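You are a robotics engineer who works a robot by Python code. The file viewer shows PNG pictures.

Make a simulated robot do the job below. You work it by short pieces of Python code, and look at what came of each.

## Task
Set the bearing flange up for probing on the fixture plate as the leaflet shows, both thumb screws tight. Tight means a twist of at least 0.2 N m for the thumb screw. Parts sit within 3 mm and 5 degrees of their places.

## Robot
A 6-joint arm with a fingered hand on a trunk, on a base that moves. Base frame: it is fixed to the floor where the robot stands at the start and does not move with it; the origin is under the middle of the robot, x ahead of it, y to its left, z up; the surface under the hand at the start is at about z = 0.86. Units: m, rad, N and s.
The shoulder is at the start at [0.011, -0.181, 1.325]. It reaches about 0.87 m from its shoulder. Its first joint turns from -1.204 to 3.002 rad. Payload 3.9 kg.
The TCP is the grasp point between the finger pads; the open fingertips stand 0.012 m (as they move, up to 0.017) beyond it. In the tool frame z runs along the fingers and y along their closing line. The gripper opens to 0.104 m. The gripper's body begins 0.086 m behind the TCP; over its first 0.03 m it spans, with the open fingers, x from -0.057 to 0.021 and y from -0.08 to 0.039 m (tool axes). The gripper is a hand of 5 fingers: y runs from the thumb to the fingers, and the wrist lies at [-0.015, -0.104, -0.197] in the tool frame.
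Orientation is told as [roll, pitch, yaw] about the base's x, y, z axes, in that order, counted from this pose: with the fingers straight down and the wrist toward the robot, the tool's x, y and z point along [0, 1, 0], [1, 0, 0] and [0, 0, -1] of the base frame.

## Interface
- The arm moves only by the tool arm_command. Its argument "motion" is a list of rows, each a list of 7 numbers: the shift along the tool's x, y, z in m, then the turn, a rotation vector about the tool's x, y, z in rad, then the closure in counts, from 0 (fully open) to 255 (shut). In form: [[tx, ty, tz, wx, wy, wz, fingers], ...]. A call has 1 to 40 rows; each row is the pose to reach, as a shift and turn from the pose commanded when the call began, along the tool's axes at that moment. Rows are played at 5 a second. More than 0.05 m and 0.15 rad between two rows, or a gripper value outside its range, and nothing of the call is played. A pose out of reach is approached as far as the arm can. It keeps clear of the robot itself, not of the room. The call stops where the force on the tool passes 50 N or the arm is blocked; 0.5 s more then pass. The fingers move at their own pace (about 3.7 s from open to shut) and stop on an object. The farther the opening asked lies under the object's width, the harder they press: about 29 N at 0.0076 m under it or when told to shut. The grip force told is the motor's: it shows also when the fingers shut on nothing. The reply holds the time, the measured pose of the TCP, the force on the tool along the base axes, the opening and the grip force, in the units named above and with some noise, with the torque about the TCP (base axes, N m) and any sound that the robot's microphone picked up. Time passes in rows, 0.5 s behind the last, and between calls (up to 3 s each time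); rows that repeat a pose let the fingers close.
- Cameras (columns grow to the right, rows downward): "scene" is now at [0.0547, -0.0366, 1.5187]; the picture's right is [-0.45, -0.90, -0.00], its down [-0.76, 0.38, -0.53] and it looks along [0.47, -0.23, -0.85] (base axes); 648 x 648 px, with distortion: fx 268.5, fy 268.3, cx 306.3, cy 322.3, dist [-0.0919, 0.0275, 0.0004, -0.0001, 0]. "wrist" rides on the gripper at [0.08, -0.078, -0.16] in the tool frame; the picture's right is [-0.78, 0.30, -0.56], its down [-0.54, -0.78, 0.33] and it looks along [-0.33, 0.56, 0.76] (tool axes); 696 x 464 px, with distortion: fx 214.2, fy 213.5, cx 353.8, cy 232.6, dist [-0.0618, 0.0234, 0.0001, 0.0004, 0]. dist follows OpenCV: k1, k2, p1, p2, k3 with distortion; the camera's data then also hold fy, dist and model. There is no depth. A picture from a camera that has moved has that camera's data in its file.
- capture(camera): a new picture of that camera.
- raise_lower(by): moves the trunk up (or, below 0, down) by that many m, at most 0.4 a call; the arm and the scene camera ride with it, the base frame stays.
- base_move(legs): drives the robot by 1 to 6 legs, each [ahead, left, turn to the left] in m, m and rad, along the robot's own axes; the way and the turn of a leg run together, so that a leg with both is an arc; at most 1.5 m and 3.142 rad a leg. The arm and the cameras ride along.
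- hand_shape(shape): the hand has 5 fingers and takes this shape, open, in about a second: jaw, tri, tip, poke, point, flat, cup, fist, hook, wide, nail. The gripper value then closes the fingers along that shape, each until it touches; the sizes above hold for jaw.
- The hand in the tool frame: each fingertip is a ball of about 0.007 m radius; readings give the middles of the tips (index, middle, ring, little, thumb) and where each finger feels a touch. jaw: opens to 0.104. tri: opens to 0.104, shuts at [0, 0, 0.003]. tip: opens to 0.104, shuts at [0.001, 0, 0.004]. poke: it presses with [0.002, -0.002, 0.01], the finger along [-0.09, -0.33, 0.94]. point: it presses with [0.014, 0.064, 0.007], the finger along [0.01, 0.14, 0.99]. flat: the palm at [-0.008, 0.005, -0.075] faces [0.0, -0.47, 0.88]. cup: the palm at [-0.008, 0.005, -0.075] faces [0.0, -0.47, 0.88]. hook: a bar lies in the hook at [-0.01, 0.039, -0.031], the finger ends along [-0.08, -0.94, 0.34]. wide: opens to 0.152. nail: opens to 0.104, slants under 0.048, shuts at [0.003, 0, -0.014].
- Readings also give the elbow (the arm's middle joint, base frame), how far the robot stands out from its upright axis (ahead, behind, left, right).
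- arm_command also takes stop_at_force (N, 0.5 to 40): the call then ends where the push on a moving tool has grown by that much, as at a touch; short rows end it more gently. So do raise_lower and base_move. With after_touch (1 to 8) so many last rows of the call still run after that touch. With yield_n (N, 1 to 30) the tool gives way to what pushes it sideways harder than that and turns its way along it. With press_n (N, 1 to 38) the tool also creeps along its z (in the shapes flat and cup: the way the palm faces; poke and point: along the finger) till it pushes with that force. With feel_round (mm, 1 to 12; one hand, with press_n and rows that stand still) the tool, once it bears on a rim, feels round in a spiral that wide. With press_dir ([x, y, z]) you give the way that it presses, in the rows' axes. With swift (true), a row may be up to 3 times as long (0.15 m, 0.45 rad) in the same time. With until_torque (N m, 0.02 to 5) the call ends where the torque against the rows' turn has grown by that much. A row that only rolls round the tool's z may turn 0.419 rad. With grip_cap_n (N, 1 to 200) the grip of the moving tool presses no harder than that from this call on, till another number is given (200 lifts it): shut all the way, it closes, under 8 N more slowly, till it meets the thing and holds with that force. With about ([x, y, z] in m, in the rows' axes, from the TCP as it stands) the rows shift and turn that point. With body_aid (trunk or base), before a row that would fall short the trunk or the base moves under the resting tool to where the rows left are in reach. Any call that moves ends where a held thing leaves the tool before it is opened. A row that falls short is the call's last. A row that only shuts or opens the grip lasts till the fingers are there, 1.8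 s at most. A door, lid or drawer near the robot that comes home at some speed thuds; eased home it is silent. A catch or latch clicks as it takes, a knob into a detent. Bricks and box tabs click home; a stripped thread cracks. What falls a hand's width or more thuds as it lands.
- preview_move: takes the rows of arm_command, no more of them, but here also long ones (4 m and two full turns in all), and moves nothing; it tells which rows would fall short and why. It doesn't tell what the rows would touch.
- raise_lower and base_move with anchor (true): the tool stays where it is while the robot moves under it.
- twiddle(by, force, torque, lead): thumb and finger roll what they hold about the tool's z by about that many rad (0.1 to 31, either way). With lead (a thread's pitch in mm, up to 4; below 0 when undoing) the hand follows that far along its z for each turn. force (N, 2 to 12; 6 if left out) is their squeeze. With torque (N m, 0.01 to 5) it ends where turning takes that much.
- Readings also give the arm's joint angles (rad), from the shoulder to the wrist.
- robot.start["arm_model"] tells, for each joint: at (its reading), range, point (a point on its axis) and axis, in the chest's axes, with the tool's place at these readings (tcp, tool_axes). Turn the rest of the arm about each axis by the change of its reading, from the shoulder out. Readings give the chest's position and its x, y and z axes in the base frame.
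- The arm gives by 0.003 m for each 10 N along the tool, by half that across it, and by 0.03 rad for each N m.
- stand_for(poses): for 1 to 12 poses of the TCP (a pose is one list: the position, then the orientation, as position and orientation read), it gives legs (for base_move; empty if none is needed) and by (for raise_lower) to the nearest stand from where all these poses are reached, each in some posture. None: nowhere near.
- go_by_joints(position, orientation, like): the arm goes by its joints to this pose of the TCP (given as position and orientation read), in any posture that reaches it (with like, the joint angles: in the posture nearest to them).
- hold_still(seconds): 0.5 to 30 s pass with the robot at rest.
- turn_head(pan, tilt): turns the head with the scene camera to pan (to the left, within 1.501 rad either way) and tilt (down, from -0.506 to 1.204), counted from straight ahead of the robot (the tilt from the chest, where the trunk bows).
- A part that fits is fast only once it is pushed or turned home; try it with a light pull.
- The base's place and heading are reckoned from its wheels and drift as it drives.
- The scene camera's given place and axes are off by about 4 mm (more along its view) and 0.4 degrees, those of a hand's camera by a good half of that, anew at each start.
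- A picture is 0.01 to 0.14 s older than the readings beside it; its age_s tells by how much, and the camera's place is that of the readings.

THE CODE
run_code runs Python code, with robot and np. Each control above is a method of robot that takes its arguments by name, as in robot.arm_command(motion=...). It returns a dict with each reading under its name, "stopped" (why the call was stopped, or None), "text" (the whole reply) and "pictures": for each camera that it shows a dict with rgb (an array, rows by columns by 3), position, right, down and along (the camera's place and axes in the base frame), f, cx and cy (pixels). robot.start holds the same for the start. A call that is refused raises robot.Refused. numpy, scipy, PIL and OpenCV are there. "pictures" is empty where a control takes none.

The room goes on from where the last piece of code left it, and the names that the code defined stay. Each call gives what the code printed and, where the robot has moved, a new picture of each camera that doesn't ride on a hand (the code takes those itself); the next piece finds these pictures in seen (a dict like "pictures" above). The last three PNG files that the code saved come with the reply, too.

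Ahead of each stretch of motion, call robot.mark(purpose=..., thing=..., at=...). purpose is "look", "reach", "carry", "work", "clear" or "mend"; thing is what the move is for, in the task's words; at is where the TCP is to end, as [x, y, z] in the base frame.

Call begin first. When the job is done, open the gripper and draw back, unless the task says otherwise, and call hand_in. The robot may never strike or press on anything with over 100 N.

Request:
begin()

```text
The code runs in /workdir/runs/start0.
time: 0.0
position: [0.468, -0.347, 1.0652]
orientation: [0.001, 0.001, -0.001]
wrist_force: [-0.3, -0.9, 0.7]
moment: [-0.03, 0.03, -0.03]
grip_width: 0.1037
grip_force: 0.1
shape: jaw
fingertips: [[0.0065, 0.0577, 0.003], [-0.0112, 0.0589, 0.0038], [-0.0278, 0.0591, -0.0005], [-0.0434, 0.0571, -0.0193], [-0.0004, -0.0584, 0.0021]]
joint angles: [-0.607, 2.072, 0.0, 2.122, 0.63, -0.48, 1.517]
elbow: [0.1267, -0.4713, 1.4362]
trunk travel left (down, up): [-0.426, 0.031]
robot x, y, heading: [-0.0004, -0.0038, 0.0]
stands out: [0.544, 0.284, 0.284, 0.556]
chest position: [-0.0277, -0.0047, 1.324]
chest axes: [[1.0, 0.0, -0.0038], [0.0, 1.0, 0.0037], [0.0038, -0.0037, 1.0]]
head pan, tilt: [-0.461, 1.011]
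at 0 s; pictures: scene
```

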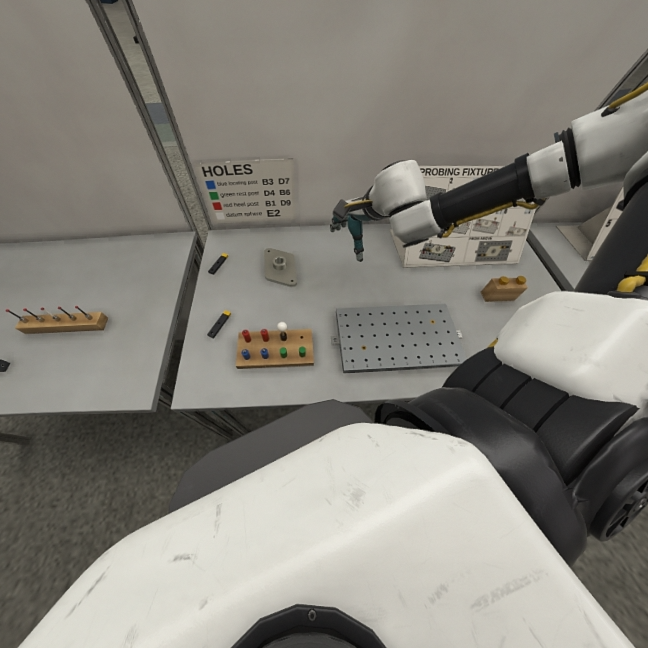

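```python
import cv2, json
from PIL import Image
print(robot.start.keys())
for k,v in robot.start.items():
    if k not in('pictures',): print(k, v)
s=robot.capture(camera='scene'); w=robot.capture(camera='wrist')
print(s.keys()); 
S=s['pictures']['scene']; W=w['pictures']['wrist']
print({k:v for k,v in S.items() if k!='rgb'});print({k:v for k,v in W.items() if k!='rgb'})
def crop(p,box,sc,name):
    im=Image.fromarray(p['rgb'] if isinstance(p,dict) else p).crop(box)
    im=im.resize((int(im.width*sc),int(im.height*sc)),Image.LANCZOS); im.save(name)
crop(S,(180,140,560,400),3.5,'a.png')
crop(W,(0,0,696,464),2,'b.png')
```

```text
dict_keys(['stopped', 'text', 'time', 'position', 'orientation', 'wrist_force', 'moment', 'grip_width', 'grip_force', 'shape', 'fingertips', 'joint angles', 'elbow', 'trunk travel left (down, up)', 'robot x, y, heading', 'stands out', 'chest position', 'chest axes', 'head pan, tilt', 'pictures', 'arm_model'])
stopped None
text time: 0.0
position: [0.468, -0.347, 1.0652]
orientation: [0.001, 0.001, -0.001]
wrist_force: [-0.3, -0.9, 0.7]
moment: [-0.03, 0.03, -0.03]
grip_width: 0.1037
grip_force: 0.1
shape: jaw
fingertips: [[0.0065, 0.0577, 0.003], [-0.0112, 0.0589, 0.0038], [-0.0278, 0.0591, -0.0005], [-0.0434, 0.0571, -0.0193], [-0.0004, -0.0584, 0.0021]]
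joint angles: [-0.607, 2.072, 0.0, 2.122, 0.63, -0.48, 1.517]
elbow: [0.1267, -0.4713, 1.4362]
trunk travel left (down, up): [-0.426, 0.031]
robot x, y, heading: [-0.0004, -0.0038, 0.0]
stands out: [0.544, 0.284, 0.284, 0.556]
chest position: [-0.0277, -0.0047, 1.324]
chest axes: [[1.0, 0.0, -0.0038], [0.0, 1.0, 0.0037], [0.0038, -0.0037, 1.0]]
head pan, tilt: [-0.461, 1.011]
time 0.0
position [0.468, -0.347, 1.0652]
orientation [0.001, 0.001, -0.001]
wrist_force [-0.3, -0.9, 0.7]
moment [-0.03, 0.03, -0.03]
grip_width 0.1037
grip_force 0.1
shape jaw
fingertips [[0.0065, 0.0577, 0.003], [-0.0112, 0.0589, 0.0038], [-0.0278, 0.0591, -0.0005], [-0.0434, 0.0571, -0.0193], [-0.0004, -0.0584, 0.0021]]
joint angles [-0.607, 2.072, 0.0, 2.122, 0.63, -0.48, 1.517]
elbow [0.1267, -0.4713, 1.4362]
trunk travel left (down, up) [-0.426, 0.031]
robot x, y, heading [-0.0004, -0.0038, 0.0]
stands out [0.544, 0.284, 0.284, 0.556]
chest position [-0.0277, -0.0047, 1.324]
chest axes [[1.0, 0.0, -0.0038], [0.0, 1.0, 0.0037], [0.0038, -0.0037, 1.0]]
head pan, tilt [-0.461, 1.011]
arm_model {'at': [-0.60737, 2.07171, 0.0, 2.12302, 0.63059, -0.48031, 1.51634], 'range': [[-1.15192, 2.96706], [-0.40143, 2.56563], [0.0, 0.0], [0.03491, 2.51327], [-2.86234, 2.86234], [-2.00713, 2.00713], [-3.00197, 3.00197]], 'point': [[0.0392, -0.1067, 0.0015], [0.0392, -0.1764, 0.0017], [0.0664, -0.2634, 0.0412], [0.1544, -0.4663, 0.1163], [0.2281, -0.4442, 0.0502], [0.3918, -0.3531, -0.0556], [0.425, -0.3533, -0.0994]], 'axis': [[0.0, -1.0, 0.0037], [-0.8215, 0.0021, 0.5703], [0.0, 0.0, 0.0], [0.5002, 0.4828, 0.7188], [0.5557, 0.4576, -0.6941], [0.7956, -0.0503, 0.6038], [0.6044, -0.0044, -0.7967]], 'slides': [False, False, False, False, False, False, False], 'tcp': [0.4968, -0.3392, -0.2526], 'tool_axes': [[-0.0007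, 1.0, -0.006], [1.0, 0.0007, 0.0032], [0.0032, -0.006, -1.0]]}
dict_keys(['stopped', 'text', 'taken', 'pictures'])
{'position': array([ 0.0547, -0.0366,  1.5187]), 'right': array([-0.445 , -0.8955, -0.0016]), 'down': array([-0.7606,  0.3789, -0.5273]), 'along': array([ 0.4728, -0.2334, -0.8497]), 'f': 268.5, 'cx': 306.3, 'cy': 322.3, 'fy': 268.3, 'dist': array([-0.0919,  0.0275,  0.0004, -0.0001,  0.    ]), 'model': 'radial', 'age_s': 0.037}
{'position': array([ 0.3897, -0.2669,  1.2233]), 'right': array([ 0.2976, -0.7769,  0.5548]), 'down': array([-0.7763, -0.5352, -0.333 ]), 'along': array([ 0.5557, -0.3316, -0.7624]), 'f': 214.2, 'cx': 353.8, 'cy': 232.6, 'fy': 213.5, 'dist': array([-0.0618,  0.0234,  0.0001,  0.0004,  0.    ]), 'model': 'radial', 'age_s': 0.038}
at 0 s; pictures: a.png, b.png
```

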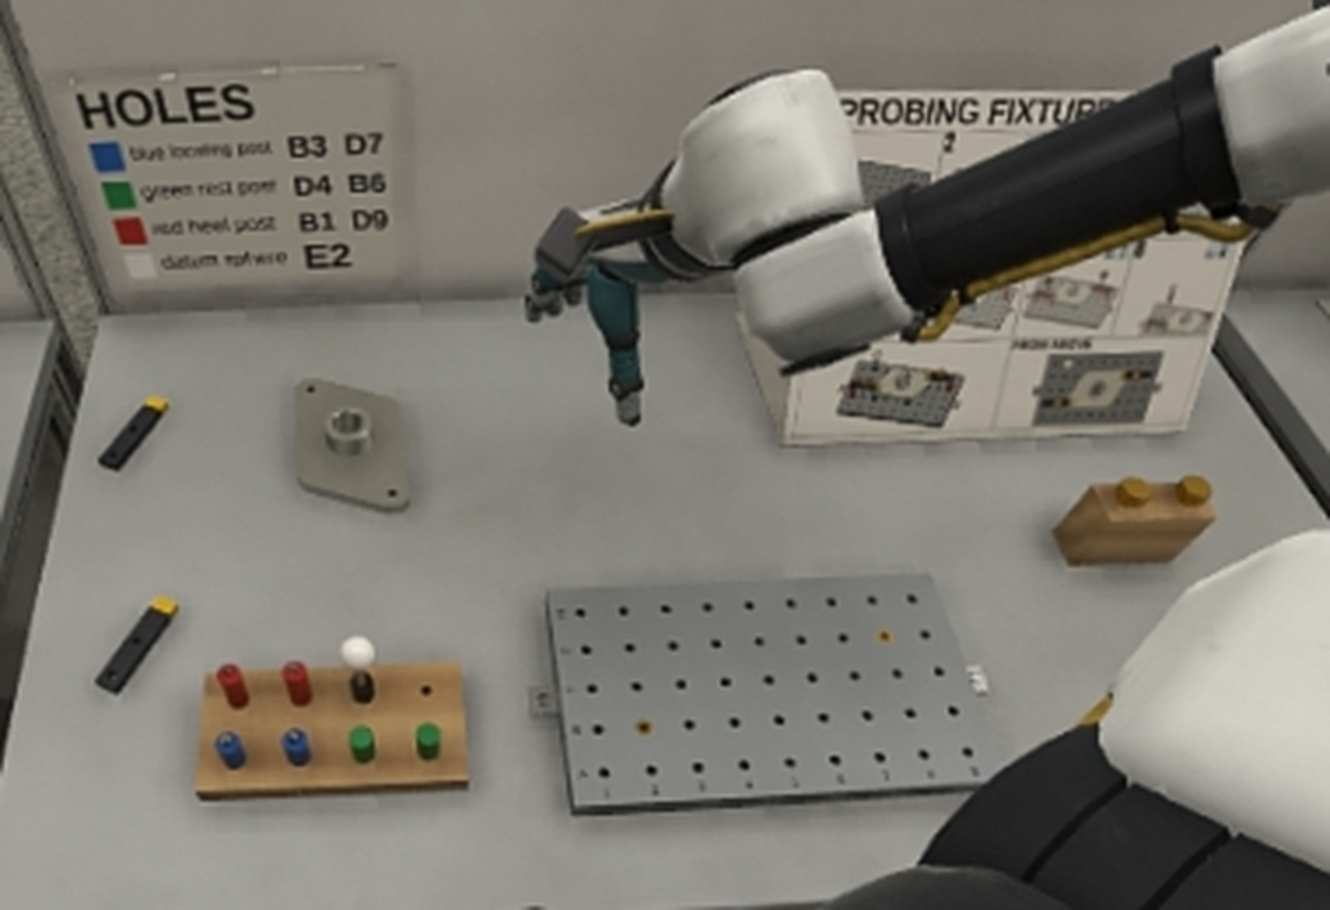

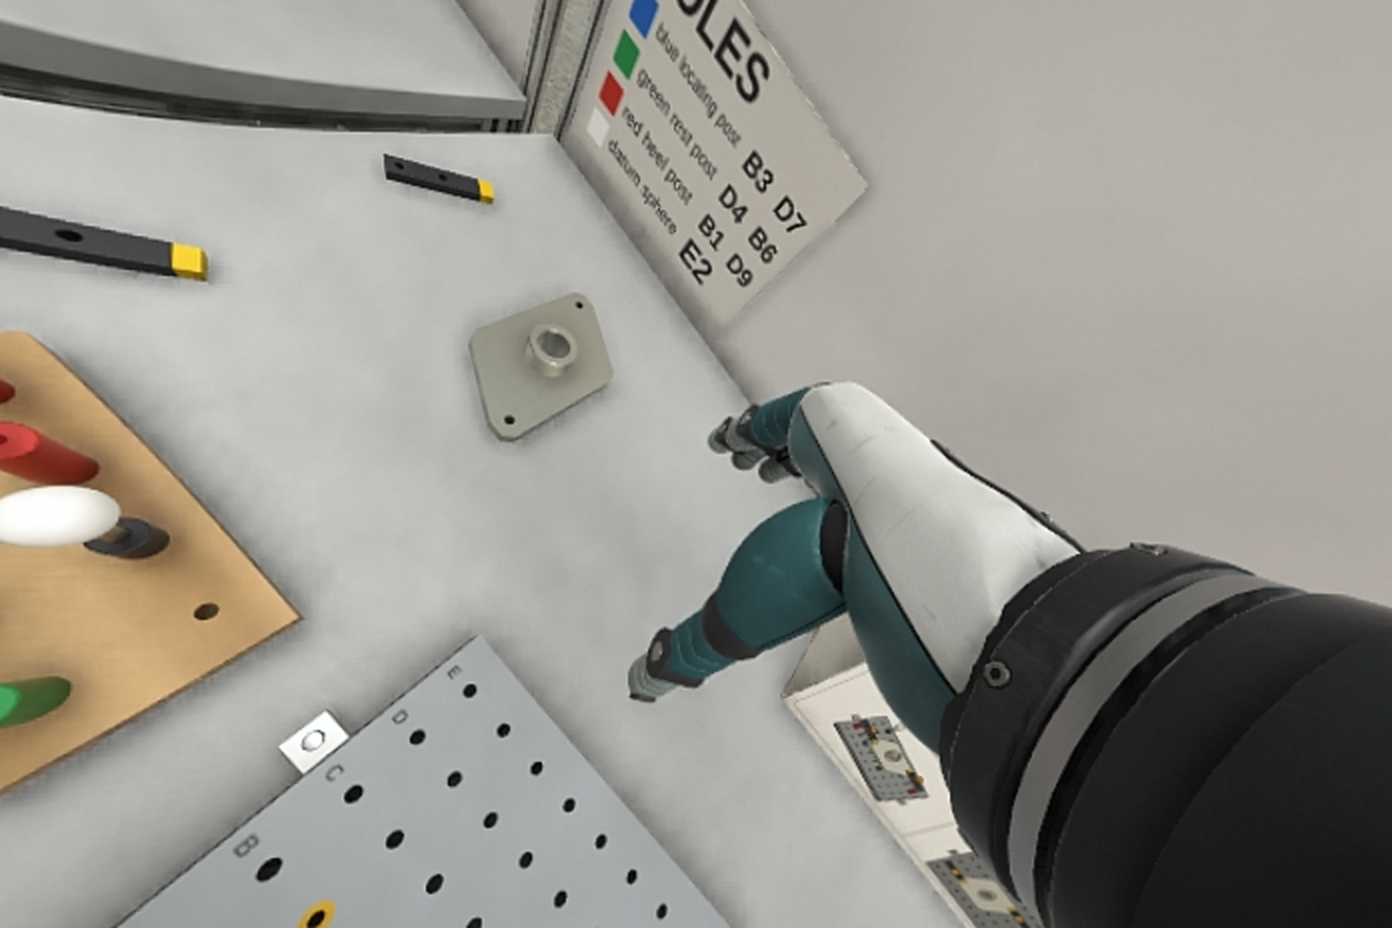

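```python
from scipy.spatial.transform import Rotation as Rot
from scipy.optimize import least_squares
np.set_printoptions(precision=4,suppress=True,linewidth=150)
def K(p): return np.array([[p['f'],0,p['cx']],[0,p['fy'],p['cy']],[0,0,1.]])
def Rc(p): return np.array([p['right'],p['down'],p['along']]).T
def ray(p,uv):
    uv=np.array(uv,float).reshape(-1,1,2)
    n=cv2.undistortPointsIter(uv,K(p),np.array(p['dist'],float),None,None,(cv2.TERM_CRITERIA_COUNT|cv2.TERM_CRITERIA_EPS,100,1e-9)).reshape(-1,2)
    d=np.c_[n,np.ones(len(n))]@Rc(p).T
    return d/np.linalg.norm(d,axis=1)[:,None]
def onz(p,uv,z):
    d=ray(p,uv); o=np.array(p['position'])
    return (o+d*((z-o[2])/d[:,2])[:,None]).squeeze()
def proj(p,X):
    X=np.array(X,float).reshape(-1,3)
    c=(X-p['position'])@Rc(p)
    x=c[:,0]/c[:,2];y=c[:,1]/c[:,2];r2=x*x+y*y
    k1,k2,p1,p2,k3=p['dist']; f=1+k1*r2+k2*r2*r2+k3*r2**3
    xd=x*f+2*p1*x*y+p2*(r2+2*x*x); yd=y*f+p1*(r2+2*y*y)+2*p2*x*y
    return np.c_[p['f']*xd+p['cx'],p['fy']*yd+p['cy']].squeeze()
def tri(obs):
    A=np.zeros((3,3));b=np.zeros(3)
    for p,uv in obs:
        d=ray(p,uv)[0];M=np.eye(3)-np.outer(d,d);A+=M;b+=M@p['position']
    X=np.linalg.solve(A,b)
    return X,[np.round(proj(p,X)-uv,1) for p,uv in obs]
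def avgcap(cam,n=8):
    ps=[robot.capture(camera=cam)['pictures'][cam] for i in range(n)]
    p=dict(ps[-1]); p['rgbf']=np.mean([q['rgb'].astype(float) for q in ps],0); p['rgb']=np.clip(p['rgbf']+.5,0,255).astype(np.uint8)
    for k in('position','right','down','along'): p[k]=np.mean([q[k] for q in ps],0)
    return p,ps
S0,ps=avgcap('scene'); W0,pw=avgcap('wrist')
print(np.std([q['rgb'].astype(float) for q in ps],0).mean(), [q['position'] for q in pw])
def a2s(x,y): return (180+(x+.5)/3.5-.5,140+(y+.5)/3.5-.5)
def b2w(x,y): return ((x+.5)/2-.5,(y+.5)/2-.5)
for n,a,b in [('E1',(580,612),(469,691)),('D1',(586,650),(417,737)),('B1',(598,729),(269,868)),('B2',(643,727),(316,917)),('fh1',(310,388),(579,305)),('fh2',(392,493),(509,420)),('rackhole',(426,690),(206,611)),('sphere',(358,653),(55,516)),('boss',(347,423),(553,343))]:
    print(n,tri([(S0,a2s(*a)),(W0,b2w(*b))]))
for n,a in [('leafL',(783,443)),('leafR',(1185,430)),('screwblk',(1070,565)),('A9',(967,752)),('A1',(604,772)),('E9',(911,598)),('clamp1',(135,435)),('clamp2',(135,645))]:
    print(n,onz(S0,a2s(*a),0.86))
crop(S0,(380,150,560,320),7,'a.png')
crop(S0,(190,230,350,390),7,'b.png')
```

```text
0.690751996032564 [array([ 0.3897, -0.2669,  1.2233]), array([ 0.3897, -0.2669,  1.2233]), array([ 0.3897, -0.2669,  1.2233]), array([ 0.3897, -0.2669,  1.2233]), array([ 0.3897, -0.2669,  1.2233]), array([ 0.3897, -0.2669,  1.2233]), array([ 0.3897, -0.2669,  1.2233]), array([ 0.3897, -0.2669,  1.2233])]
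E1 (array([ 0.3784, -0.3153,  0.8928]), [array([-1.,  0.]), array([1.2, 1.8])])
D1 (array([ 0.3476, -0.3026,  0.889 ]), [array([-1.1,  0. ]), array([1.4, 2.1])])
B1 (array([ 0.2851, -0.2757,  0.8868]), [array([-1.2,  0.1]), array([1.6, 2.9])])
B2 (array([ 0.2714, -0.3071,  0.8857]), [array([-1.3,  0.2]), array([1.9, 3. ])])
fh1 (array([ 0.708 , -0.2206,  0.8914]), [array([0.5, 0.9]), array([ 0.7, -1.6])])
fh2 (array([ 0.5576, -0.2357,  0.8919]), [array([0.1, 0. ]), array([ 0. , -0.2])])
rackhole (array([ 0.371 , -0.1764,  0.8894]), [array([-0.5, -0.2]), array([0.4, 1.3])])
sphere (array([ 0.3896, -0.1337,  0.948 ]), [array([-0.3, -0.1]), array([0.2, 0.9])])
boss (array([ 0.6316, -0.2274,  0.913 ]), [array([0.3, 0.4]), array([ 0.2, -0.8])])
leafL [ 0.4749 -0.6102  0.86  ]
leafR [ 0.3094 -1.0065  0.86  ]
screwblk [ 0.2398 -0.7593  0.86  ]
A9 [ 0.1437 -0.5404  0.86  ]
A1 [ 0.2601 -0.2741  0.86  ]
E9 [ 0.2782 -0.5994  0.86  ]
clamp1 [ 0.7637 -0.0537  0.86  ]
clamp2 [0.5304 0.0141 0.86  ]
at 0 s; pictures: a.png, b.png
```

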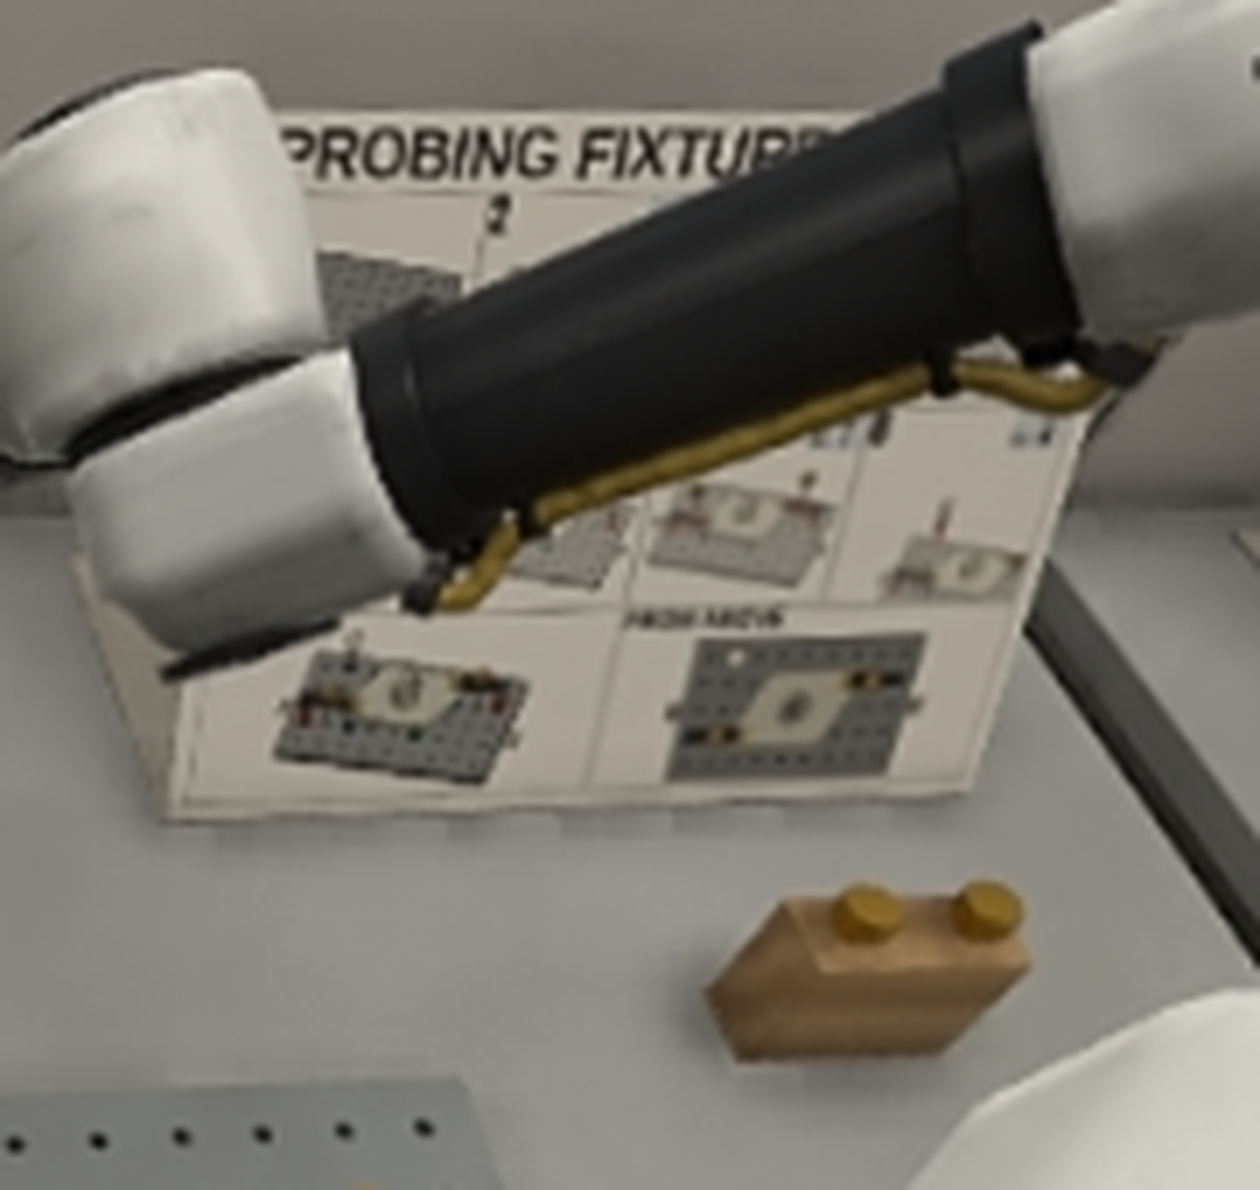

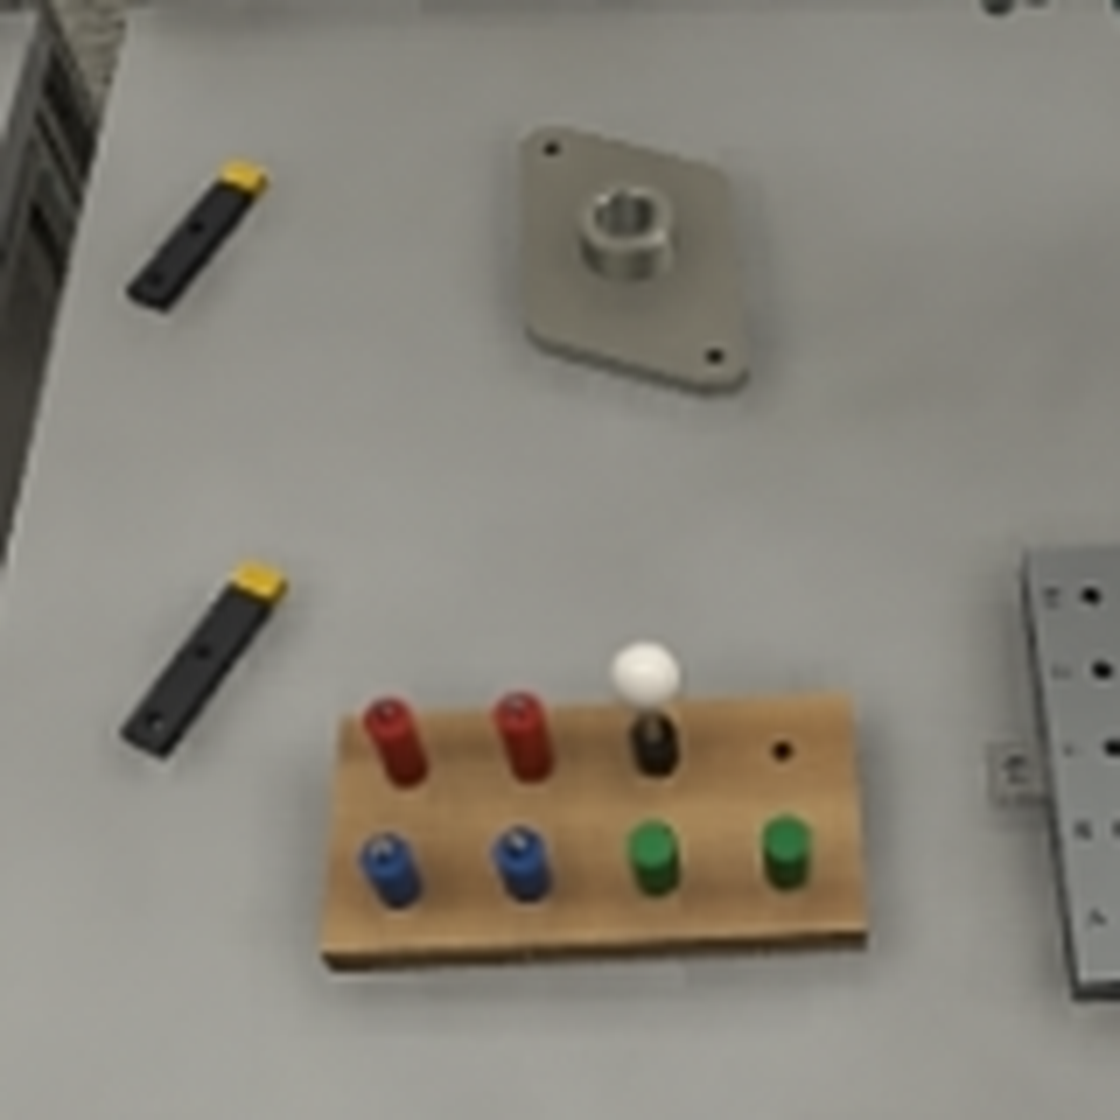

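```python
R0=np.array([[0,1,0],[1,0,0],[0,0,-1.]]).T
def RR(rpy): return Rot.from_euler('xyz',rpy).as_matrix()@R0
def rpy_of(R): return Rot.from_matrix(R@R0.T).as_euler('xyz')
last=robot.start
def cur(): return np.array(last['position']),RR(last['orientation'])
def rows_from(poses,g,base=None):
    p0,Rb=base or cur()
    out=[]
    for i,(p,R) in enumerate(poses):
        gi=g[i] if hasattr(g,'__len__') else g
        out.append([*map(float,Rb.T@(np.array(p)-p0)),*map(float,Rot.from_matrix(Rb.T@R).as_rotvec()),float(gi)])
    return out
def prev(poses):
    r=robot.preview_move(motion=rows_from([(p,RR(o)) for p,o in poses],0)); return r['text']
AM=robot.start['arm_model']
def fk(q,chest=None):
    ch=chest or last
    C=np.array(ch['chest axes']).T; c=np.array(ch['chest position'])
    R=np.eye(3);t=np.zeros(3);pts=[]
    for i in range(7):
        a=np.array(AM['axis'][i]);p=np.array(AM['point'][i])
        pts.append(R@p+t)
        Ri=Rot.from_rotvec(a*(q[i]-AM['at'][i])).as_matrix()
        t=R@(p-Ri@p)+t;R=R@Ri
    return C@(R@np.array(AM['tcp'])+t)+c, C@R@np.array(AM['tool_axes']).T, np.array(pts)@C.T+c
def ik(p,R,q0=None,chest=None):
    q0=np.array(last['joint angles'] if q0 is None else q0,float);idx=[0,1,3,4,5,6]
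    lo=np.array(AM['range'])[idx,0];hi=np.array(AM['range'])[idx,1]
    def f(x):
        q=np.zeros(7);q[idx]=x;P,Q,_=fk(q,chest)
        return np.r_[P-p,0.3*Rot.from_matrix(Q@R.T).as_rotvec()]
    r=least_squares(f,np.clip(q0[idx],lo+1e-4,hi-1e-4),bounds=(lo,hi));q=np.zeros(7);q[idx]=r.x
    return q,np.linalg.norm(r.fun)
p_,R_=cur()
camT=R_.T@(W0['position']-p_); camR=R_.T@Rc(W0); print(camT,camR)
def wcam(p,R):
    d=dict(W0);d['position']=np.array(p)+R@camT;M=R@camR;d['right'],d['down'],d['along']=M.T;return d
# table edges
for uv in [(172,408),(330,402),(208,230),(400,224)]: print('table',onz(S0,uv,0.87))
LB=onz(S0,a2s(783,443),0.872);RB=onz(S0,a2s(1185,430),0.872)
print(LB,RB)
u=(RB-LB)/np.linalg.norm(RB-LB);n=np.array([-u[1],u[0],0]);print(u,n)
leaf=np.array([LB,RB,RB+0.08*n+[0,0,0.3],LB+0.08*n+[0,0,0.3]]);print(proj(S0,leaf))
for p,o in [([0.25,-0.72,1.08],[0,-0.2,-1.0]),([0.22,-0.72,1.08],[0,-0.3,-1.2]),([0.22,-0.75,1.08],[0.3,-0.3,-1.2]),([0.2,-0.74,1.06],[0.3,-0.3,-1.3]),([0.2,-0.74,1.06],[0.5,-0.3,-1.3])]:
    c=wcam(p,RR(o));print(p,o,c['position'],proj(c,leaf).round().tolist(),proj(c,p).round(),ik(np.array(p),RR(o)));print(prev([(p,o)]))
```

```text
[ 0.0802 -0.0785 -0.1579] [[-0.776  -0.5363 -0.3318]
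 [ 0.2978 -0.7754  0.5568]
 [-0.5559  0.3332  0.7615]]
table [0.3414 0.1875 0.87  ]
table [ 0.1869 -0.1651  0.87  ]
table [ 0.9418 -0.0673  0.87  ]
table [ 0.6504 -0.728   0.87  ]
[ 0.4673 -0.5998  0.872 ] [ 0.3048 -0.9888  0.872 ]
[-0.3854 -0.9227  0.    ] [ 0.9227 -0.3854  0.    ]
[[403.3453 266.2076]
 [518.2006 262.4925]
 [575.7777 163.0903]
 [428.2687 163.3849]]
[0.25, -0.72, 1.08] [0, -0.2, -1.0] [ 0.2589 -0.5855  1.2192] [[95.0, 225.0], [352.0, 237.0], [440.0, 119.0], [-500.0, -964.0]] [351. 271.] (array([-0.2252,  1.4768,  0.    ,  1.2719,  0.9006, -0.9706,  0.9981]), np.float64(0.13158308622106257))
would fall short: row 1 (row 1: the arm can't take that pose from this posture; short by 0.366 m and 0.855 rad; the last pose is in reach with the trunk moved by -0.35 m; with body_aid the robot looks for a place from which the rows are in reach)
fingertips at the last pose, as now bent (base frame): [[0.286, -0.764, 1.09], [0.273, -0.774, 1.09], [0.258, -0.783, 1.094], [0.242, -0.786, 1.112], [0.219, -0.671, 1.068]]
[0.22, -0.72, 1.08] [0, -0.3, -1.2] [ 0.2506 -0.5775  1.2077] [[-26.0, 250.0], [320.0, 224.0], [389.0, 94.0], [-15221.0, -16549.0]] [351. 271.] (array([-0.4046,  1.4152,  0.    ,  1.501 ,  0.4114, -1.2278,  1.6267]), np.float64(0.14342821199497693))
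would fall short: row 1 (row 1: the arm can't take that pose from this posture; short by 0.383 m and 1.047 rad; the last pose is in reach with the trunk moved by -0.4 m; with body_aid the robot looks for a place from which the rows are in reach)
fingertips at the last pose, as now bent (base frame): [[0.246, -0.769, 1.096], [0.231, -0.777, 1.095], [0.215, -0.782, 1.099], [0.198, -0.78, 1.117], [0.2, -0.667, 1.062]]
[0.22, -0.75, 1.08] [0.3, -0.3, -1.2] [ 0.202  -0.6211  1.2236] [[71.0, 305.0], [344.0, 244.0], [381.0, 100.0], [-1073.0, -657.0]] [351. 271.] (array([-0.5972,  1.4375,  0.    ,  0.4933, -0.3454,  0.5522,  2.6094]), np.float64(0.13960356109374694))
would fall short: row 1 (row 1: the arm can't take that pose from this posture; short by 0.416 m and 1.082 rad; the last pose is in reach with the trunk moved by -0.4 m; with body_aid the robot looks for a place from which the rows are in reach)
fingertips at the last pose, as now bent (base frame): [[0.247, -0.799, 1.098], [0.233, -0.807, 1.092], [0.217, -0.814, 1.091], [0.196, -0.815, 1.104], [0.201, -0.697, 1.062]]
[0.2, -0.74, 1.06] [0.3, -0.3, -1.3] [ 0.195  -0.61    1.2036] [[32.0, 305.0], [332.0, 228.0], [362.0, 75.0], [-6640.0, -4179.0]] [351. 271.] (array([-0.7543,  1.4381,  0.    ,  0.6648, -0.3811,  0.2713,  2.8181]), np.float64(0.15424980948926886))
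would fall short: row 1 (row 1: the arm can't take that pose from this posture; short by 0.418 m and 1.152 rad; the last pose is in reach with the trunk moved by -0.4 m; with body_aid the robot looks for a place from which the rows are in reach)
fingertips at the last pose, as now bent (base frame): [[0.222, -0.791, 1.078], [0.207, -0.798, 1.072], [0.19, -0.803, 1.071], [0.17, -0.803, 1.084], [0.186, -0.685, 1.042]]
[0.2, -0.74, 1.06] [0.5, -0.3, -1.3] [ 0.1608 -0.6187  1.2059] [[108.0, 321.0], [352.0, 237.0], [358.0, 86.0], [-502.0, -171.0]] [351. 271.] (array([-1.1519,  1.4494,  0.    ,  0.8748,  1.2925,  0.5891,  1.5229]), np.float64(0.14356034754427793))
would fall short: row 1 (row 1: the arm can't take that pose from this posture; short by 0.423 m and 1.187 rad; the last pose is in reach with the trunk moved by -0.4 m; with body_aid the robot looks for a place from which the rows are in reach)
fingertips at the last pose, as now bent (base frame): [[0.222, -0.791, 1.079], [0.209, -0.798, 1.071], [0.193, -0.804, 1.066], [0.17, -0.805, 1.075], [0.186, -0.685, 1.043]]
at 0 s; pictures: scene
```

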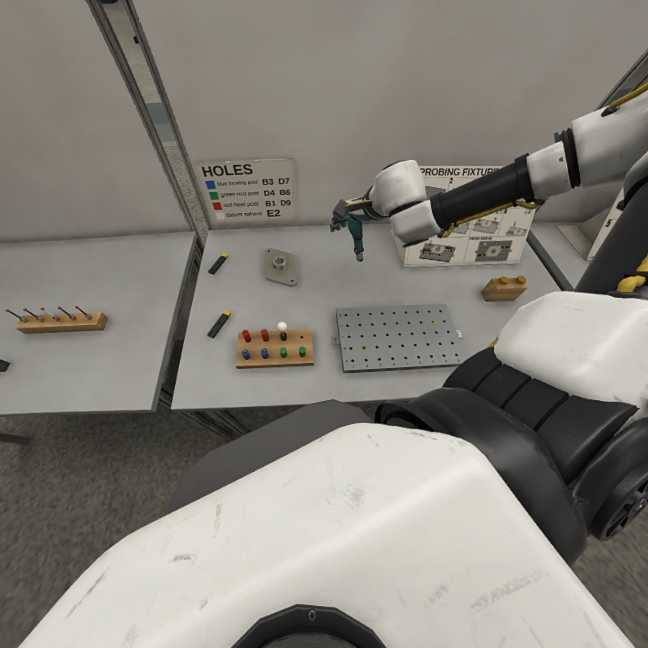

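```python
sites={'blue1':(0.385,-0.035,0.91),'green2':(0.33,-0.16,0.91),'red1':(0.425,-0.05,0.92),'B1':(0.275,-0.275,0.92),'E2':(0.36,-0.35,0.93),'C5':(0.26,-0.42,0.94),'D8':(0.245,-0.53,0.95),'D9':(0.235,-0.56,0.92),'screw1':(0.215,-0.72,0.96),'screw2':(0.2,-0.76,0.96),'flange':(0.63,-0.227,0.9),'clamp1':(0.745,-0.055,0.88),'clamp2':(0.52,0.01,0.88)}
yaws=np.radians(np.arange(-120,121,20))
def ikpath(p,R,q0=None,chest=None,n=6):
    q=np.array(last['joint angles'] if q0 is None else q0);P,Q,_=fk(q,chest)
    rv=Rot.from_matrix(R@Q.T).as_rotvec()
    for t in np.linspace(0,1,n+1)[1:]:
        q,e=ik(P+(np.array(p)-P)*t,Rot.from_rotvec(rv*t).as_matrix()@Q,q,chest)
    return q,e
print('         ',np.degrees(yaws).round())
for n_,p in sites.items():
    print(n_.ljust(8),[int(1000*ikpath(p,RR([0,0,y]),n=3)[1]) for y in yaws])
print(robot.stand_for(poses=[[*p,0,0,-0.4] for p in list(sites.values())[1:]])['text'])
```

```text
[-120. -100.  -80.  -60.  -40.  -20.    0.   20.   40.   60.   80.  100.  120.]
blue1    [304, 287, 262, 229, 192, 160, 139, 124, 120, 131, 154, 141, 150]
green2   [203, 188, 163, 129, 85, 60, 44, 34, 22, 22, 32, 21, 35]
red1     [301, 282, 256, 223, 188, 158, 136, 123, 123, 138, 164, 141, 154]
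B1       [120, 112, 79, 42, 37, 28, 9, 0, 6, 5, 0, 37, 50]
E2       [74, 56, 34, 0, 0, 0, 0, 0, 0, 0, 46, 64, 74]
C5       [41, 11, 0, 5, 30, 55, 76, 83, 72, 50, 26, 3, 0]
D8       [4, 22, 44, 67, 91, 111, 107, 90, 64, 40, 17, 0, 0]
D9       [1, 20, 41, 63, 82, 91, 83, 66, 41, 17, 0, 0, 0]
screw1   [22, 48, 70, 84, 72, 53, 29, 1, 3, 23, 37, 44, 44]
screw2   [17, 42, 61, 69, 50, 30, 5, 7, 32, 51, 64, 69, 67]
flange   [274, 245, 213, 181, 153, 134, 129, 140, 163, 134, 146, 165, 185]
clamp1   [441, 415, 387, 362, 340, 325, 317, 317, 327, 343, 320, 331, 346]
clamp2   [382, 362, 337, 308, 278, 251, 233, 226, 229, 242, 263, 290, 255]
legs: None
by: None
at 0 s; pictures: scene
```

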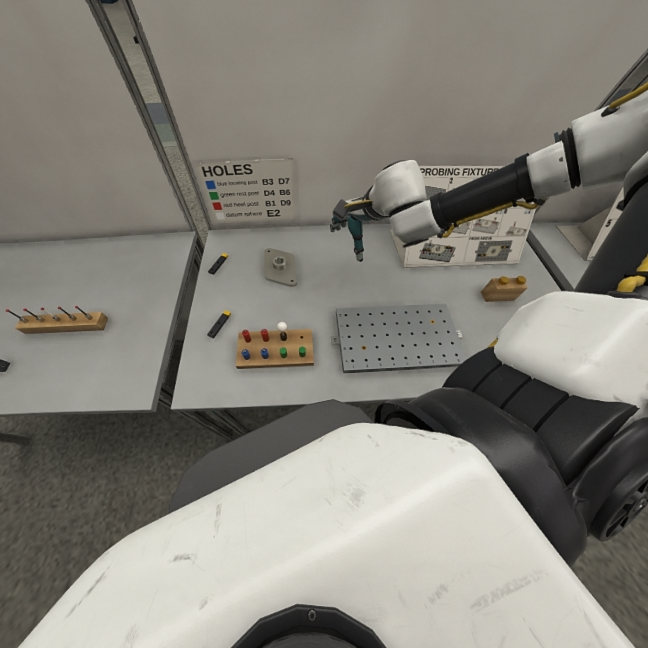

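```python
IDX=[0,1,3,4,5,6]
AX=np.array(AM['axis'])[IDX];AX/=np.linalg.norm(AX,axis=1)[:,None];PT=np.array(AM['point'])[IDX];QA=np.array(AM['at'])[IDX];LO,HI=np.array(AM['range'])[IDX].T
TA=Rot.from_matrix(np.array(AM['tool_axes']).T).as_matrix()
def vfk(q):
    N=len(q);R=np.tile(np.eye(3),(N,1,1));t=np.zeros((N,3));ax=[];pt=[]
    for i in range(6):
        ax.append(R@AX[i]);pt.append(R@PT[i]+t)
        Ri=Rot.from_rotvec(np.outer(q[:,i]-QA[i],AX[i])).as_matrix()
        t=np.einsum('nij,nj->ni',R,PT[i]-Ri@PT[i])+t;R=R@Ri
    P=R@np.array(AM['tcp'])+t
    ax=np.stack(ax,1);pt=np.stack(pt,1)
    J=np.concatenate([np.cross(ax,P[:,None]-pt),0.3*ax],2).transpose(0,2,1)
    return P,R@TA,J,pt
def vik(P,R,q0,it=40):
    q=np.array(np.broadcast_to(q0,(len(P),6)),float)
    for k in range(it):
        p,r,J,pt=vfk(q)
        e=np.c_[P-p,0.3*Rot.from_matrix(R@r.transpose(0,2,1)).as_rotvec()]
        lam=1e-3 if k<it-10 else 1e-5
        dq=np.linalg.solve(J.transpose(0,2,1)@J+lam*np.eye(6),np.einsum('nji,nj->ni',J,e)[...,None])[...,0]
        dq*=np.minimum(1,0.4/np.abs(dq).max(1).clip(1e-9))[:,None]
        q=np.clip(q+dq,LO,HI)
    p,r,J,pt=vfk(q);e=np.c_[P-p,0.3*Rot.from_matrix(R@r.transpose(0,2,1)).as_rotvec()]
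    return q,np.linalg.norm(e,axis=1),np.linalg.svd(J,compute_uv=False)[:,-1]
CH=np.array(last['chest position'])
rng=np.random.default_rng(0)
def allsol(p,R,N=300):
    q,e,s=vik(np.tile(np.array(p)-CH,(N,1)),np.tile(R,(N,1,1)),rng.uniform(LO,HI,(N,6)),60)
    out=[]
    for qi,si in zip(q[e<1e-4],s[e<1e-4]):
        if not any(np.abs(qi-o[0]).max()<0.05 for o in out): out.append((qi,si))
    return out
for p,y in [((0.468,-0.347,1.065),0),((0.45,-0.3,0.92),0),((0.45,-0.3,0.92),0.6),((0.45,-0.3,0.92),-0.6),((0.45,-0.3,0.92),1.2),((0.5,-0.15,0.92),0),((0.4,-0.5,0.92),0)]:
    print(p,y)
    for q,s_ in allsol(p,RR([0,0,y])): print('   ',q,round(s_,3),'elbow',vfk(q[None])[3][0,2]+CH)
```

```text
(0.468, -0.347, 1.065) 0
    [ 0.2869  0.9929  1.8112 -2.205   1.3497 -2.9341] 0.078 elbow [ 0.0915 -0.4589  1.1618]
    [ 0.2618  0.6505  2.1087  0.6001 -1.6267  0.3184] 0.065 elbow [ 0.1087 -0.3825  1.0798]
    [-0.6399  2.2943  1.7677 -1.5839  0.2109 -2.3815] 0.024 elbow [ 0.1662 -0.4286  1.4846]
    [-0.6225  2.0594  2.1114  0.6179 -0.4696  1.517 ] 0.057 elbow [ 0.1263 -0.4729  1.4356]
(0.45, -0.3, 0.92) 0
    [ 0.0374  0.3081  1.9835  0.2603 -1.3594  0.1263] 0.104 elbow [ 0.0534 -0.2826  1.012 ]
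    [ 0.0473  0.7241  1.7944 -2.4941  1.1461 -2.9788] 0.11 elbow [ 0.0532 -0.4013  1.0803]
(0.45, -0.3, 0.92) 0.6
    [ 0.1181  0.7321  1.5451 -2.0163  1.1493  2.459 ] 0.114 elbow [ 0.0703 -0.4032  1.0856]
    [ 0.0874  0.5316  1.9048  0.8308 -1.3475 -0.3992] 0.101 elbow [ 0.0664 -0.3499  1.0448]
(0.45, -0.3, 0.92) -0.6
    [ 0.1007  0.0511  1.8942 -0.2998 -1.4526  0.562 ] 0.121 elbow [ 0.0747 -0.1992  0.9999]
(0.45, -0.3, 0.92) 1.2
    [ 0.2801  0.5443  1.6766  1.1465 -1.6256 -1.0125] 0.105 elbow [ 0.1187 -0.3535  1.0626]
    [ 0.3211  0.6403  1.2604 -1.9     1.5144  1.7622] 0.109 elbow [ 0.1238 -0.3797  1.0841]
(0.5, -0.15, 0.92) 0
    [ 0.2197 -0.2685  1.7836 -0.2473 -1.3511 -0.0559] 0.128 elbow [ 0.1104 -0.0944  1.0205]
(0.4, -0.5, 0.92) 0
    [-0.9806  2.0536  1.4817 -2.4913 -0.0828 -1.734 ] 0.018 elbow [ 0.1557 -0.474   1.3875]
    [-0.3044  1.2495  1.396  -1.6374  0.5875  2.837 ] 0.053 elbow [ 0.0088 -0.4956  1.2182]
    [-0.3959  1.215   1.7926  0.9233 -0.6372  0.3519] 0.037 elbow [-0.0053 -0.4918  1.2089]
at 0 s; pictures: none, as the robot has not moved
```

```python
QN=np.array([0.04,0.31,1.98,0.26,-1.36,0.13])
xs=np.arange(0.1,0.8,0.02);ys=np.arange(-0.8,0.21,0.02)
GX,GY=np.meshgrid(xs,ys,indexing='ij');GP=np.c_[GX.ravel(),GY.ravel(),np.full(GX.size,0.92)]
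tiles=[]
for yd in [-120,-90,-60,-30,0,30,60,90,120,150]:
    y=np.radians(yd);q0=QN+np.array([0,0,0,0.5,0,-0.7])*y
    q,e,s=vik(GP-CH,np.tile(RR([0,0,y]),(len(GP),1,1)),q0)
    m=np.minimum(q-LO,HI-q).min(1)
    v=np.zeros((len(GP),3));ok=e<1e-3
    v[ok]=np.c_[np.where(m<0.08,255,0),np.clip(s/0.13*255,0,255),np.full(len(s),80)][ok]
    im=cv2.resize(v.reshape(len(xs),len(ys),3)[::-1,::-1].astype(np.uint8),None,fx=7,fy=7,interpolation=cv2.INTER_NEAREST)
    for gx in np.arange(0.2,0.8,0.1): r=int((xs[-1]-gx)/0.02*7+3);im[r,:]=90
    for gy in np.arange(-0.8,0.2,0.1): c=int((ys[-1]-gy)/0.02*7+3);im[:,c]=200 if abs(gy)<1e-6 else 90
    for n_,p in sites.items(): cv2.circle(im,(int((ys[-1]-p[1])/0.02*7+3),int((xs[-1]-p[0])/0.02*7+3)),3,(255,255,255),-1)
    cv2.putText(im,str(yd),(5,20),0,0.7,(255,255,0),2);tiles.append(np.pad(im,((2,2),(2,2),(0,0)),constant_values=255))
tiles+= [tiles[0]*0]*2
Image.fromarray(np.vstack([np.hstack(tiles[i:i+3]) for i in (0,3,6,9)])).save('a.png')
```

```text
at 0 s; pictures: a.png
```

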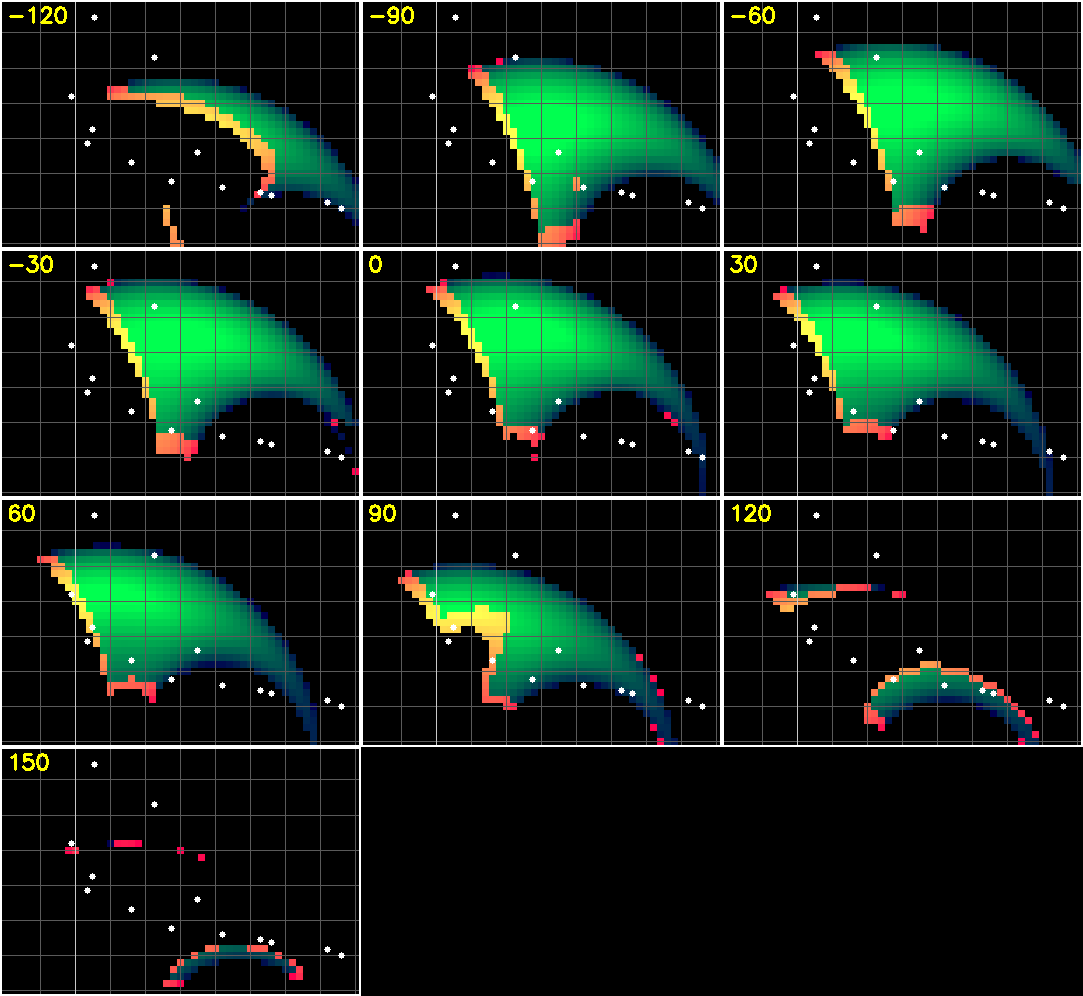

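```python
def Rz(a): return Rot.from_euler('z',a).as_matrix()
def score_stands(cands,targets,dzs=(0,0.08),ch=None):
    # targets: list of (p, [yaws]); returns score per cand per target, best yaw
    cands=np.array(cands);ch=np.array([-0.0273,-0.001,1.324]) if ch is None else ch
    Rb=Rot.from_euler('z',cands[:,2:3]).as_matrix();res=[];by=[]
    for p,ys_ in targets:
        sc=[]
        for y in ys_:
            s_all=[]
            for dz in dzs:
                P=np.einsum('nji,nj->ni',Rb,np.array(p)+[0,0,dz]-np.c_[cands[:,:2],np.zeros(len(cands))])-ch
                yr=y-cands[:,2]
                Rr=Rot.from_euler('z',yr[:,None]).as_matrix()@R0
                q,e,s=vik(P,Rr,QN+np.outer(yr,[0,0,0,0.5,0,-0.7]),25)
                m=np.minimum(q-LO,HI-q).min(1)
                s_all.append(np.where(e<1e-3,np.minimum(s,m*0.7),-e))
            sc.append(np.min(s_all,0))
        res.append(np.max(sc,0));by.append(np.array(ys_)[np.argmax(sc,0)])
    return np.array(res).T,np.array(by).T
import itertools
c=list(itertools.product(np.arange(-0.3,-0.05,0.03),np.arange(-0.1,0.25,0.03),np.arange(-0.6,0.3,0.1)))
T=[(sites[k],[0.0,0.3]) for k in ('blue1','red1','green2')]+[(sites[k],[-0.4,0.0]) for k in ('B1','C5','D9')]
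sc,by=score_stands(c,T)
for i in np.argsort(-sc.min(1))[:10]: print(np.round(c[i],2),sc[i].round(3),by[i])
```

```text
[-0.24  0.05 -0.  ] [0.104 0.091 0.139 0.117 0.086 0.066] [ 0.3  0.   0.  -0.4 -0.4 -0.4]
[-0.18  0.11 -0.1 ] [0.095 0.122 0.124 0.101 0.076 0.063] [ 0.3  0.3  0.  -0.4 -0.4 -0.4]
[-0.24  0.08 -0.  ] [0.118 0.094 0.138 0.113 0.083 0.063] [ 0.3  0.   0.  -0.4 -0.4 -0.4]
[-0.24  0.08 -0.1 ] [0.078 0.076 0.141 0.129 0.107 0.062] [ 0.3  0.   0.  -0.4 -0.4 -0.4]
[-0.21  0.08 -0.1 ] [0.059 0.1   0.136 0.117 0.095 0.073] [ 0.3  0.3  0.  -0.4 -0.4 -0.4]
[-0.24  0.02 -0.  ] [0.059 0.086 0.14  0.12  0.09  0.068] [ 0.3  0.3  0.  -0.4 -0.4 -0.4]
[-0.27  0.05 -0.  ] [0.093 0.059 0.136 0.129 0.101 0.07 ] [ 0.3  0.   0.  -0.4 -0.4 -0.4]
[-0.21  0.11 -0.1 ] [0.11  0.101 0.136 0.115 0.093 0.056] [ 0.3  0.   0.  -0.4 -0.4 -0.4]
[-0.15  0.14 -0.2 ] [0.059 0.102 0.122 0.103 0.088 0.054] [ 0.3  0.3  0.  -0.4 -0.4 -0.4]
[-0.27  0.02 -0.  ] [0.082 0.052 0.135 0.132 0.105 0.079] [ 0.3  0.   0.  -0.4 -0.4 -0.4]
at 0 s; pictures: none, as the robot has not moved
```

```python
bk=onz(S0,(391,230),0.872);print(bk,(bk-LB)@n,(bk-LB)@u)
for dn,h in [(0.08,0.3),(0.1,0.29),(0.15,0.27),(0.2,0.24)]:
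    lf=np.array([RB+dn*n+[0,0,h],RB+0.55*(dn*n+[0,0,h]),LB+0.3*(dn*n+[0,0,h])]);print(dn,h,proj(S0,lf).round().tolist())
mask=np.zeros((464,696),np.uint8)
cv2.fillPoly(mask,[(np.array([(690,430),(830,365),(1080,535),(1250,560),(1392,600),(1392,928),(1030,928),(940,760),(840,630),(620,715),(620,650),(750,510)])/2).astype(np.int32)],1)
leaf=np.array([LB+a*(RB-LB)+b*(0.15*n+[0,0,0.27]) for a in np.linspace(0,1,5) for b in np.linspace(0,1,4)])
vv=(0.15*n+[0,0,0.27]);vv/=np.linalg.norm(vv);nl=np.cross(u,vv);print(nl)
CHA=np.array([-0.24-0.0273,0.06,1.324])
def lookscore(q):
    P,R,J,pt=vfk(q);P=P+CHA
    C=P+R@camT;M=R@camR
    def pj(X):
        c=np.einsum('nki,nij->nkj',X[None]-C[:,None],M);x=c[...,:2]/c[...,2:].clip(1e-3);r2=(x*x).sum(-1,keepdims=True)
        return 214*x*(1-0.0618*r2+0.0234*r2*r2)+[353.8,232.6]
    uv=pj(leaf);a=pj(leaf+0.001*u)-uv;b=pj(leaf+0.001*vv)-uv
    res=np.linalg.svd(np.stack([a,b],-1),compute_uv=False)[...,-1]
    ins=(uv[...,0]>0)&(uv[...,0]<695)&(uv[...,1]>0)&(uv[...,1]<463)
    ui=uv.clip(0,[695,463]).astype(int);ins&=mask[ui[...,1],ui[...,0]]==0
    ok=ins.all(1)&(P[:,2]>1.03)&((P-LB)@nl>0.14)
    return np.where(ok,res.mean(1)*0.5+res.min(1)*0.5,0),P,R
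q=rng.uniform([-0.3,0.2,0.5,-1.0,-1.9,-1.2],[1.2,1.3,2.2,1.3,-0.3,1.5],(150000,6))
s_,P,R=lookscore(q)
for i in np.argsort(-s_)[:10]: print(round(s_[i],3),q[i].round(2),P[i].round(3),rpy_of(R[i]).round(2))
```

```text
[ 0.6348 -0.6731  0.872 ] 0.18285194717399395 0.0031201726798859237
0.08 0.3 [[576.0, 163.0], [546.0, 214.0], [410.0, 240.0]]
0.1 0.29 [[568.0, 163.0], [542.0, 214.0], [409.0, 240.0]]
0.15 0.27 [[552.0, 162.0], [535.0, 211.0], [407.0, 238.0]]
0.2 0.24 [[536.0, 163.0], [527.0, 210.0], [405.0, 237.0]]
[-0.8066  0.3369  0.4856]
0.476 [ 0.21  1.07  1.    1.09 -0.45  1.42] [ 0.247 -0.684  1.033] [ 1.08  0.24 -1.43]
0.473 [ 0.68  1.12  0.61  1.01 -1.03  1.48] [ 0.18  -0.746  1.066] [ 0.84  0.65 -1.84]
0.468 [ 0.41  1.16  0.65  1.17 -0.56  1.32] [ 0.165 -0.794  1.065] [ 1.06  0.32 -1.7 ]
0.458 [ 0.38  1.2   0.83  1.19 -0.84  1.42] [ 0.19  -0.738  1.074] [ 0.92  0.47 -1.64]
0.451 [ 0.47  1.15  0.76  1.22 -0.79  0.78] [ 0.199 -0.726  1.063] [ 0.77  0.13 -1.29]
0.45 [ 0.13  1.27  0.91  1.09 -0.34  0.43] [ 0.166 -0.785  1.091] [ 0.26 -0.48 -0.92]
0.448 [ 0.29  1.15  0.98  1.05 -0.71  1.37] [ 0.226 -0.708  1.067] [ 0.89  0.24 -1.48]
0.441 [ 0.62  1.15  0.69  1.13 -0.96  1.17] [ 0.198 -0.734  1.088] [ 0.9   0.45 -1.54]
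0.438 [ 0.55  1.23  0.52  1.2  -0.77  1.29] [ 0.118 -0.815  1.09 ] [ 0.99  0.46 -1.8 ]
0.436 [ 0.95  0.88  1.16  0.77 -1.08 -1.19] [ 0.353 -0.609  1.262] [-0.91 -0.12  0.54]
at 0 s; pictures: none, as the robot has not moved
```

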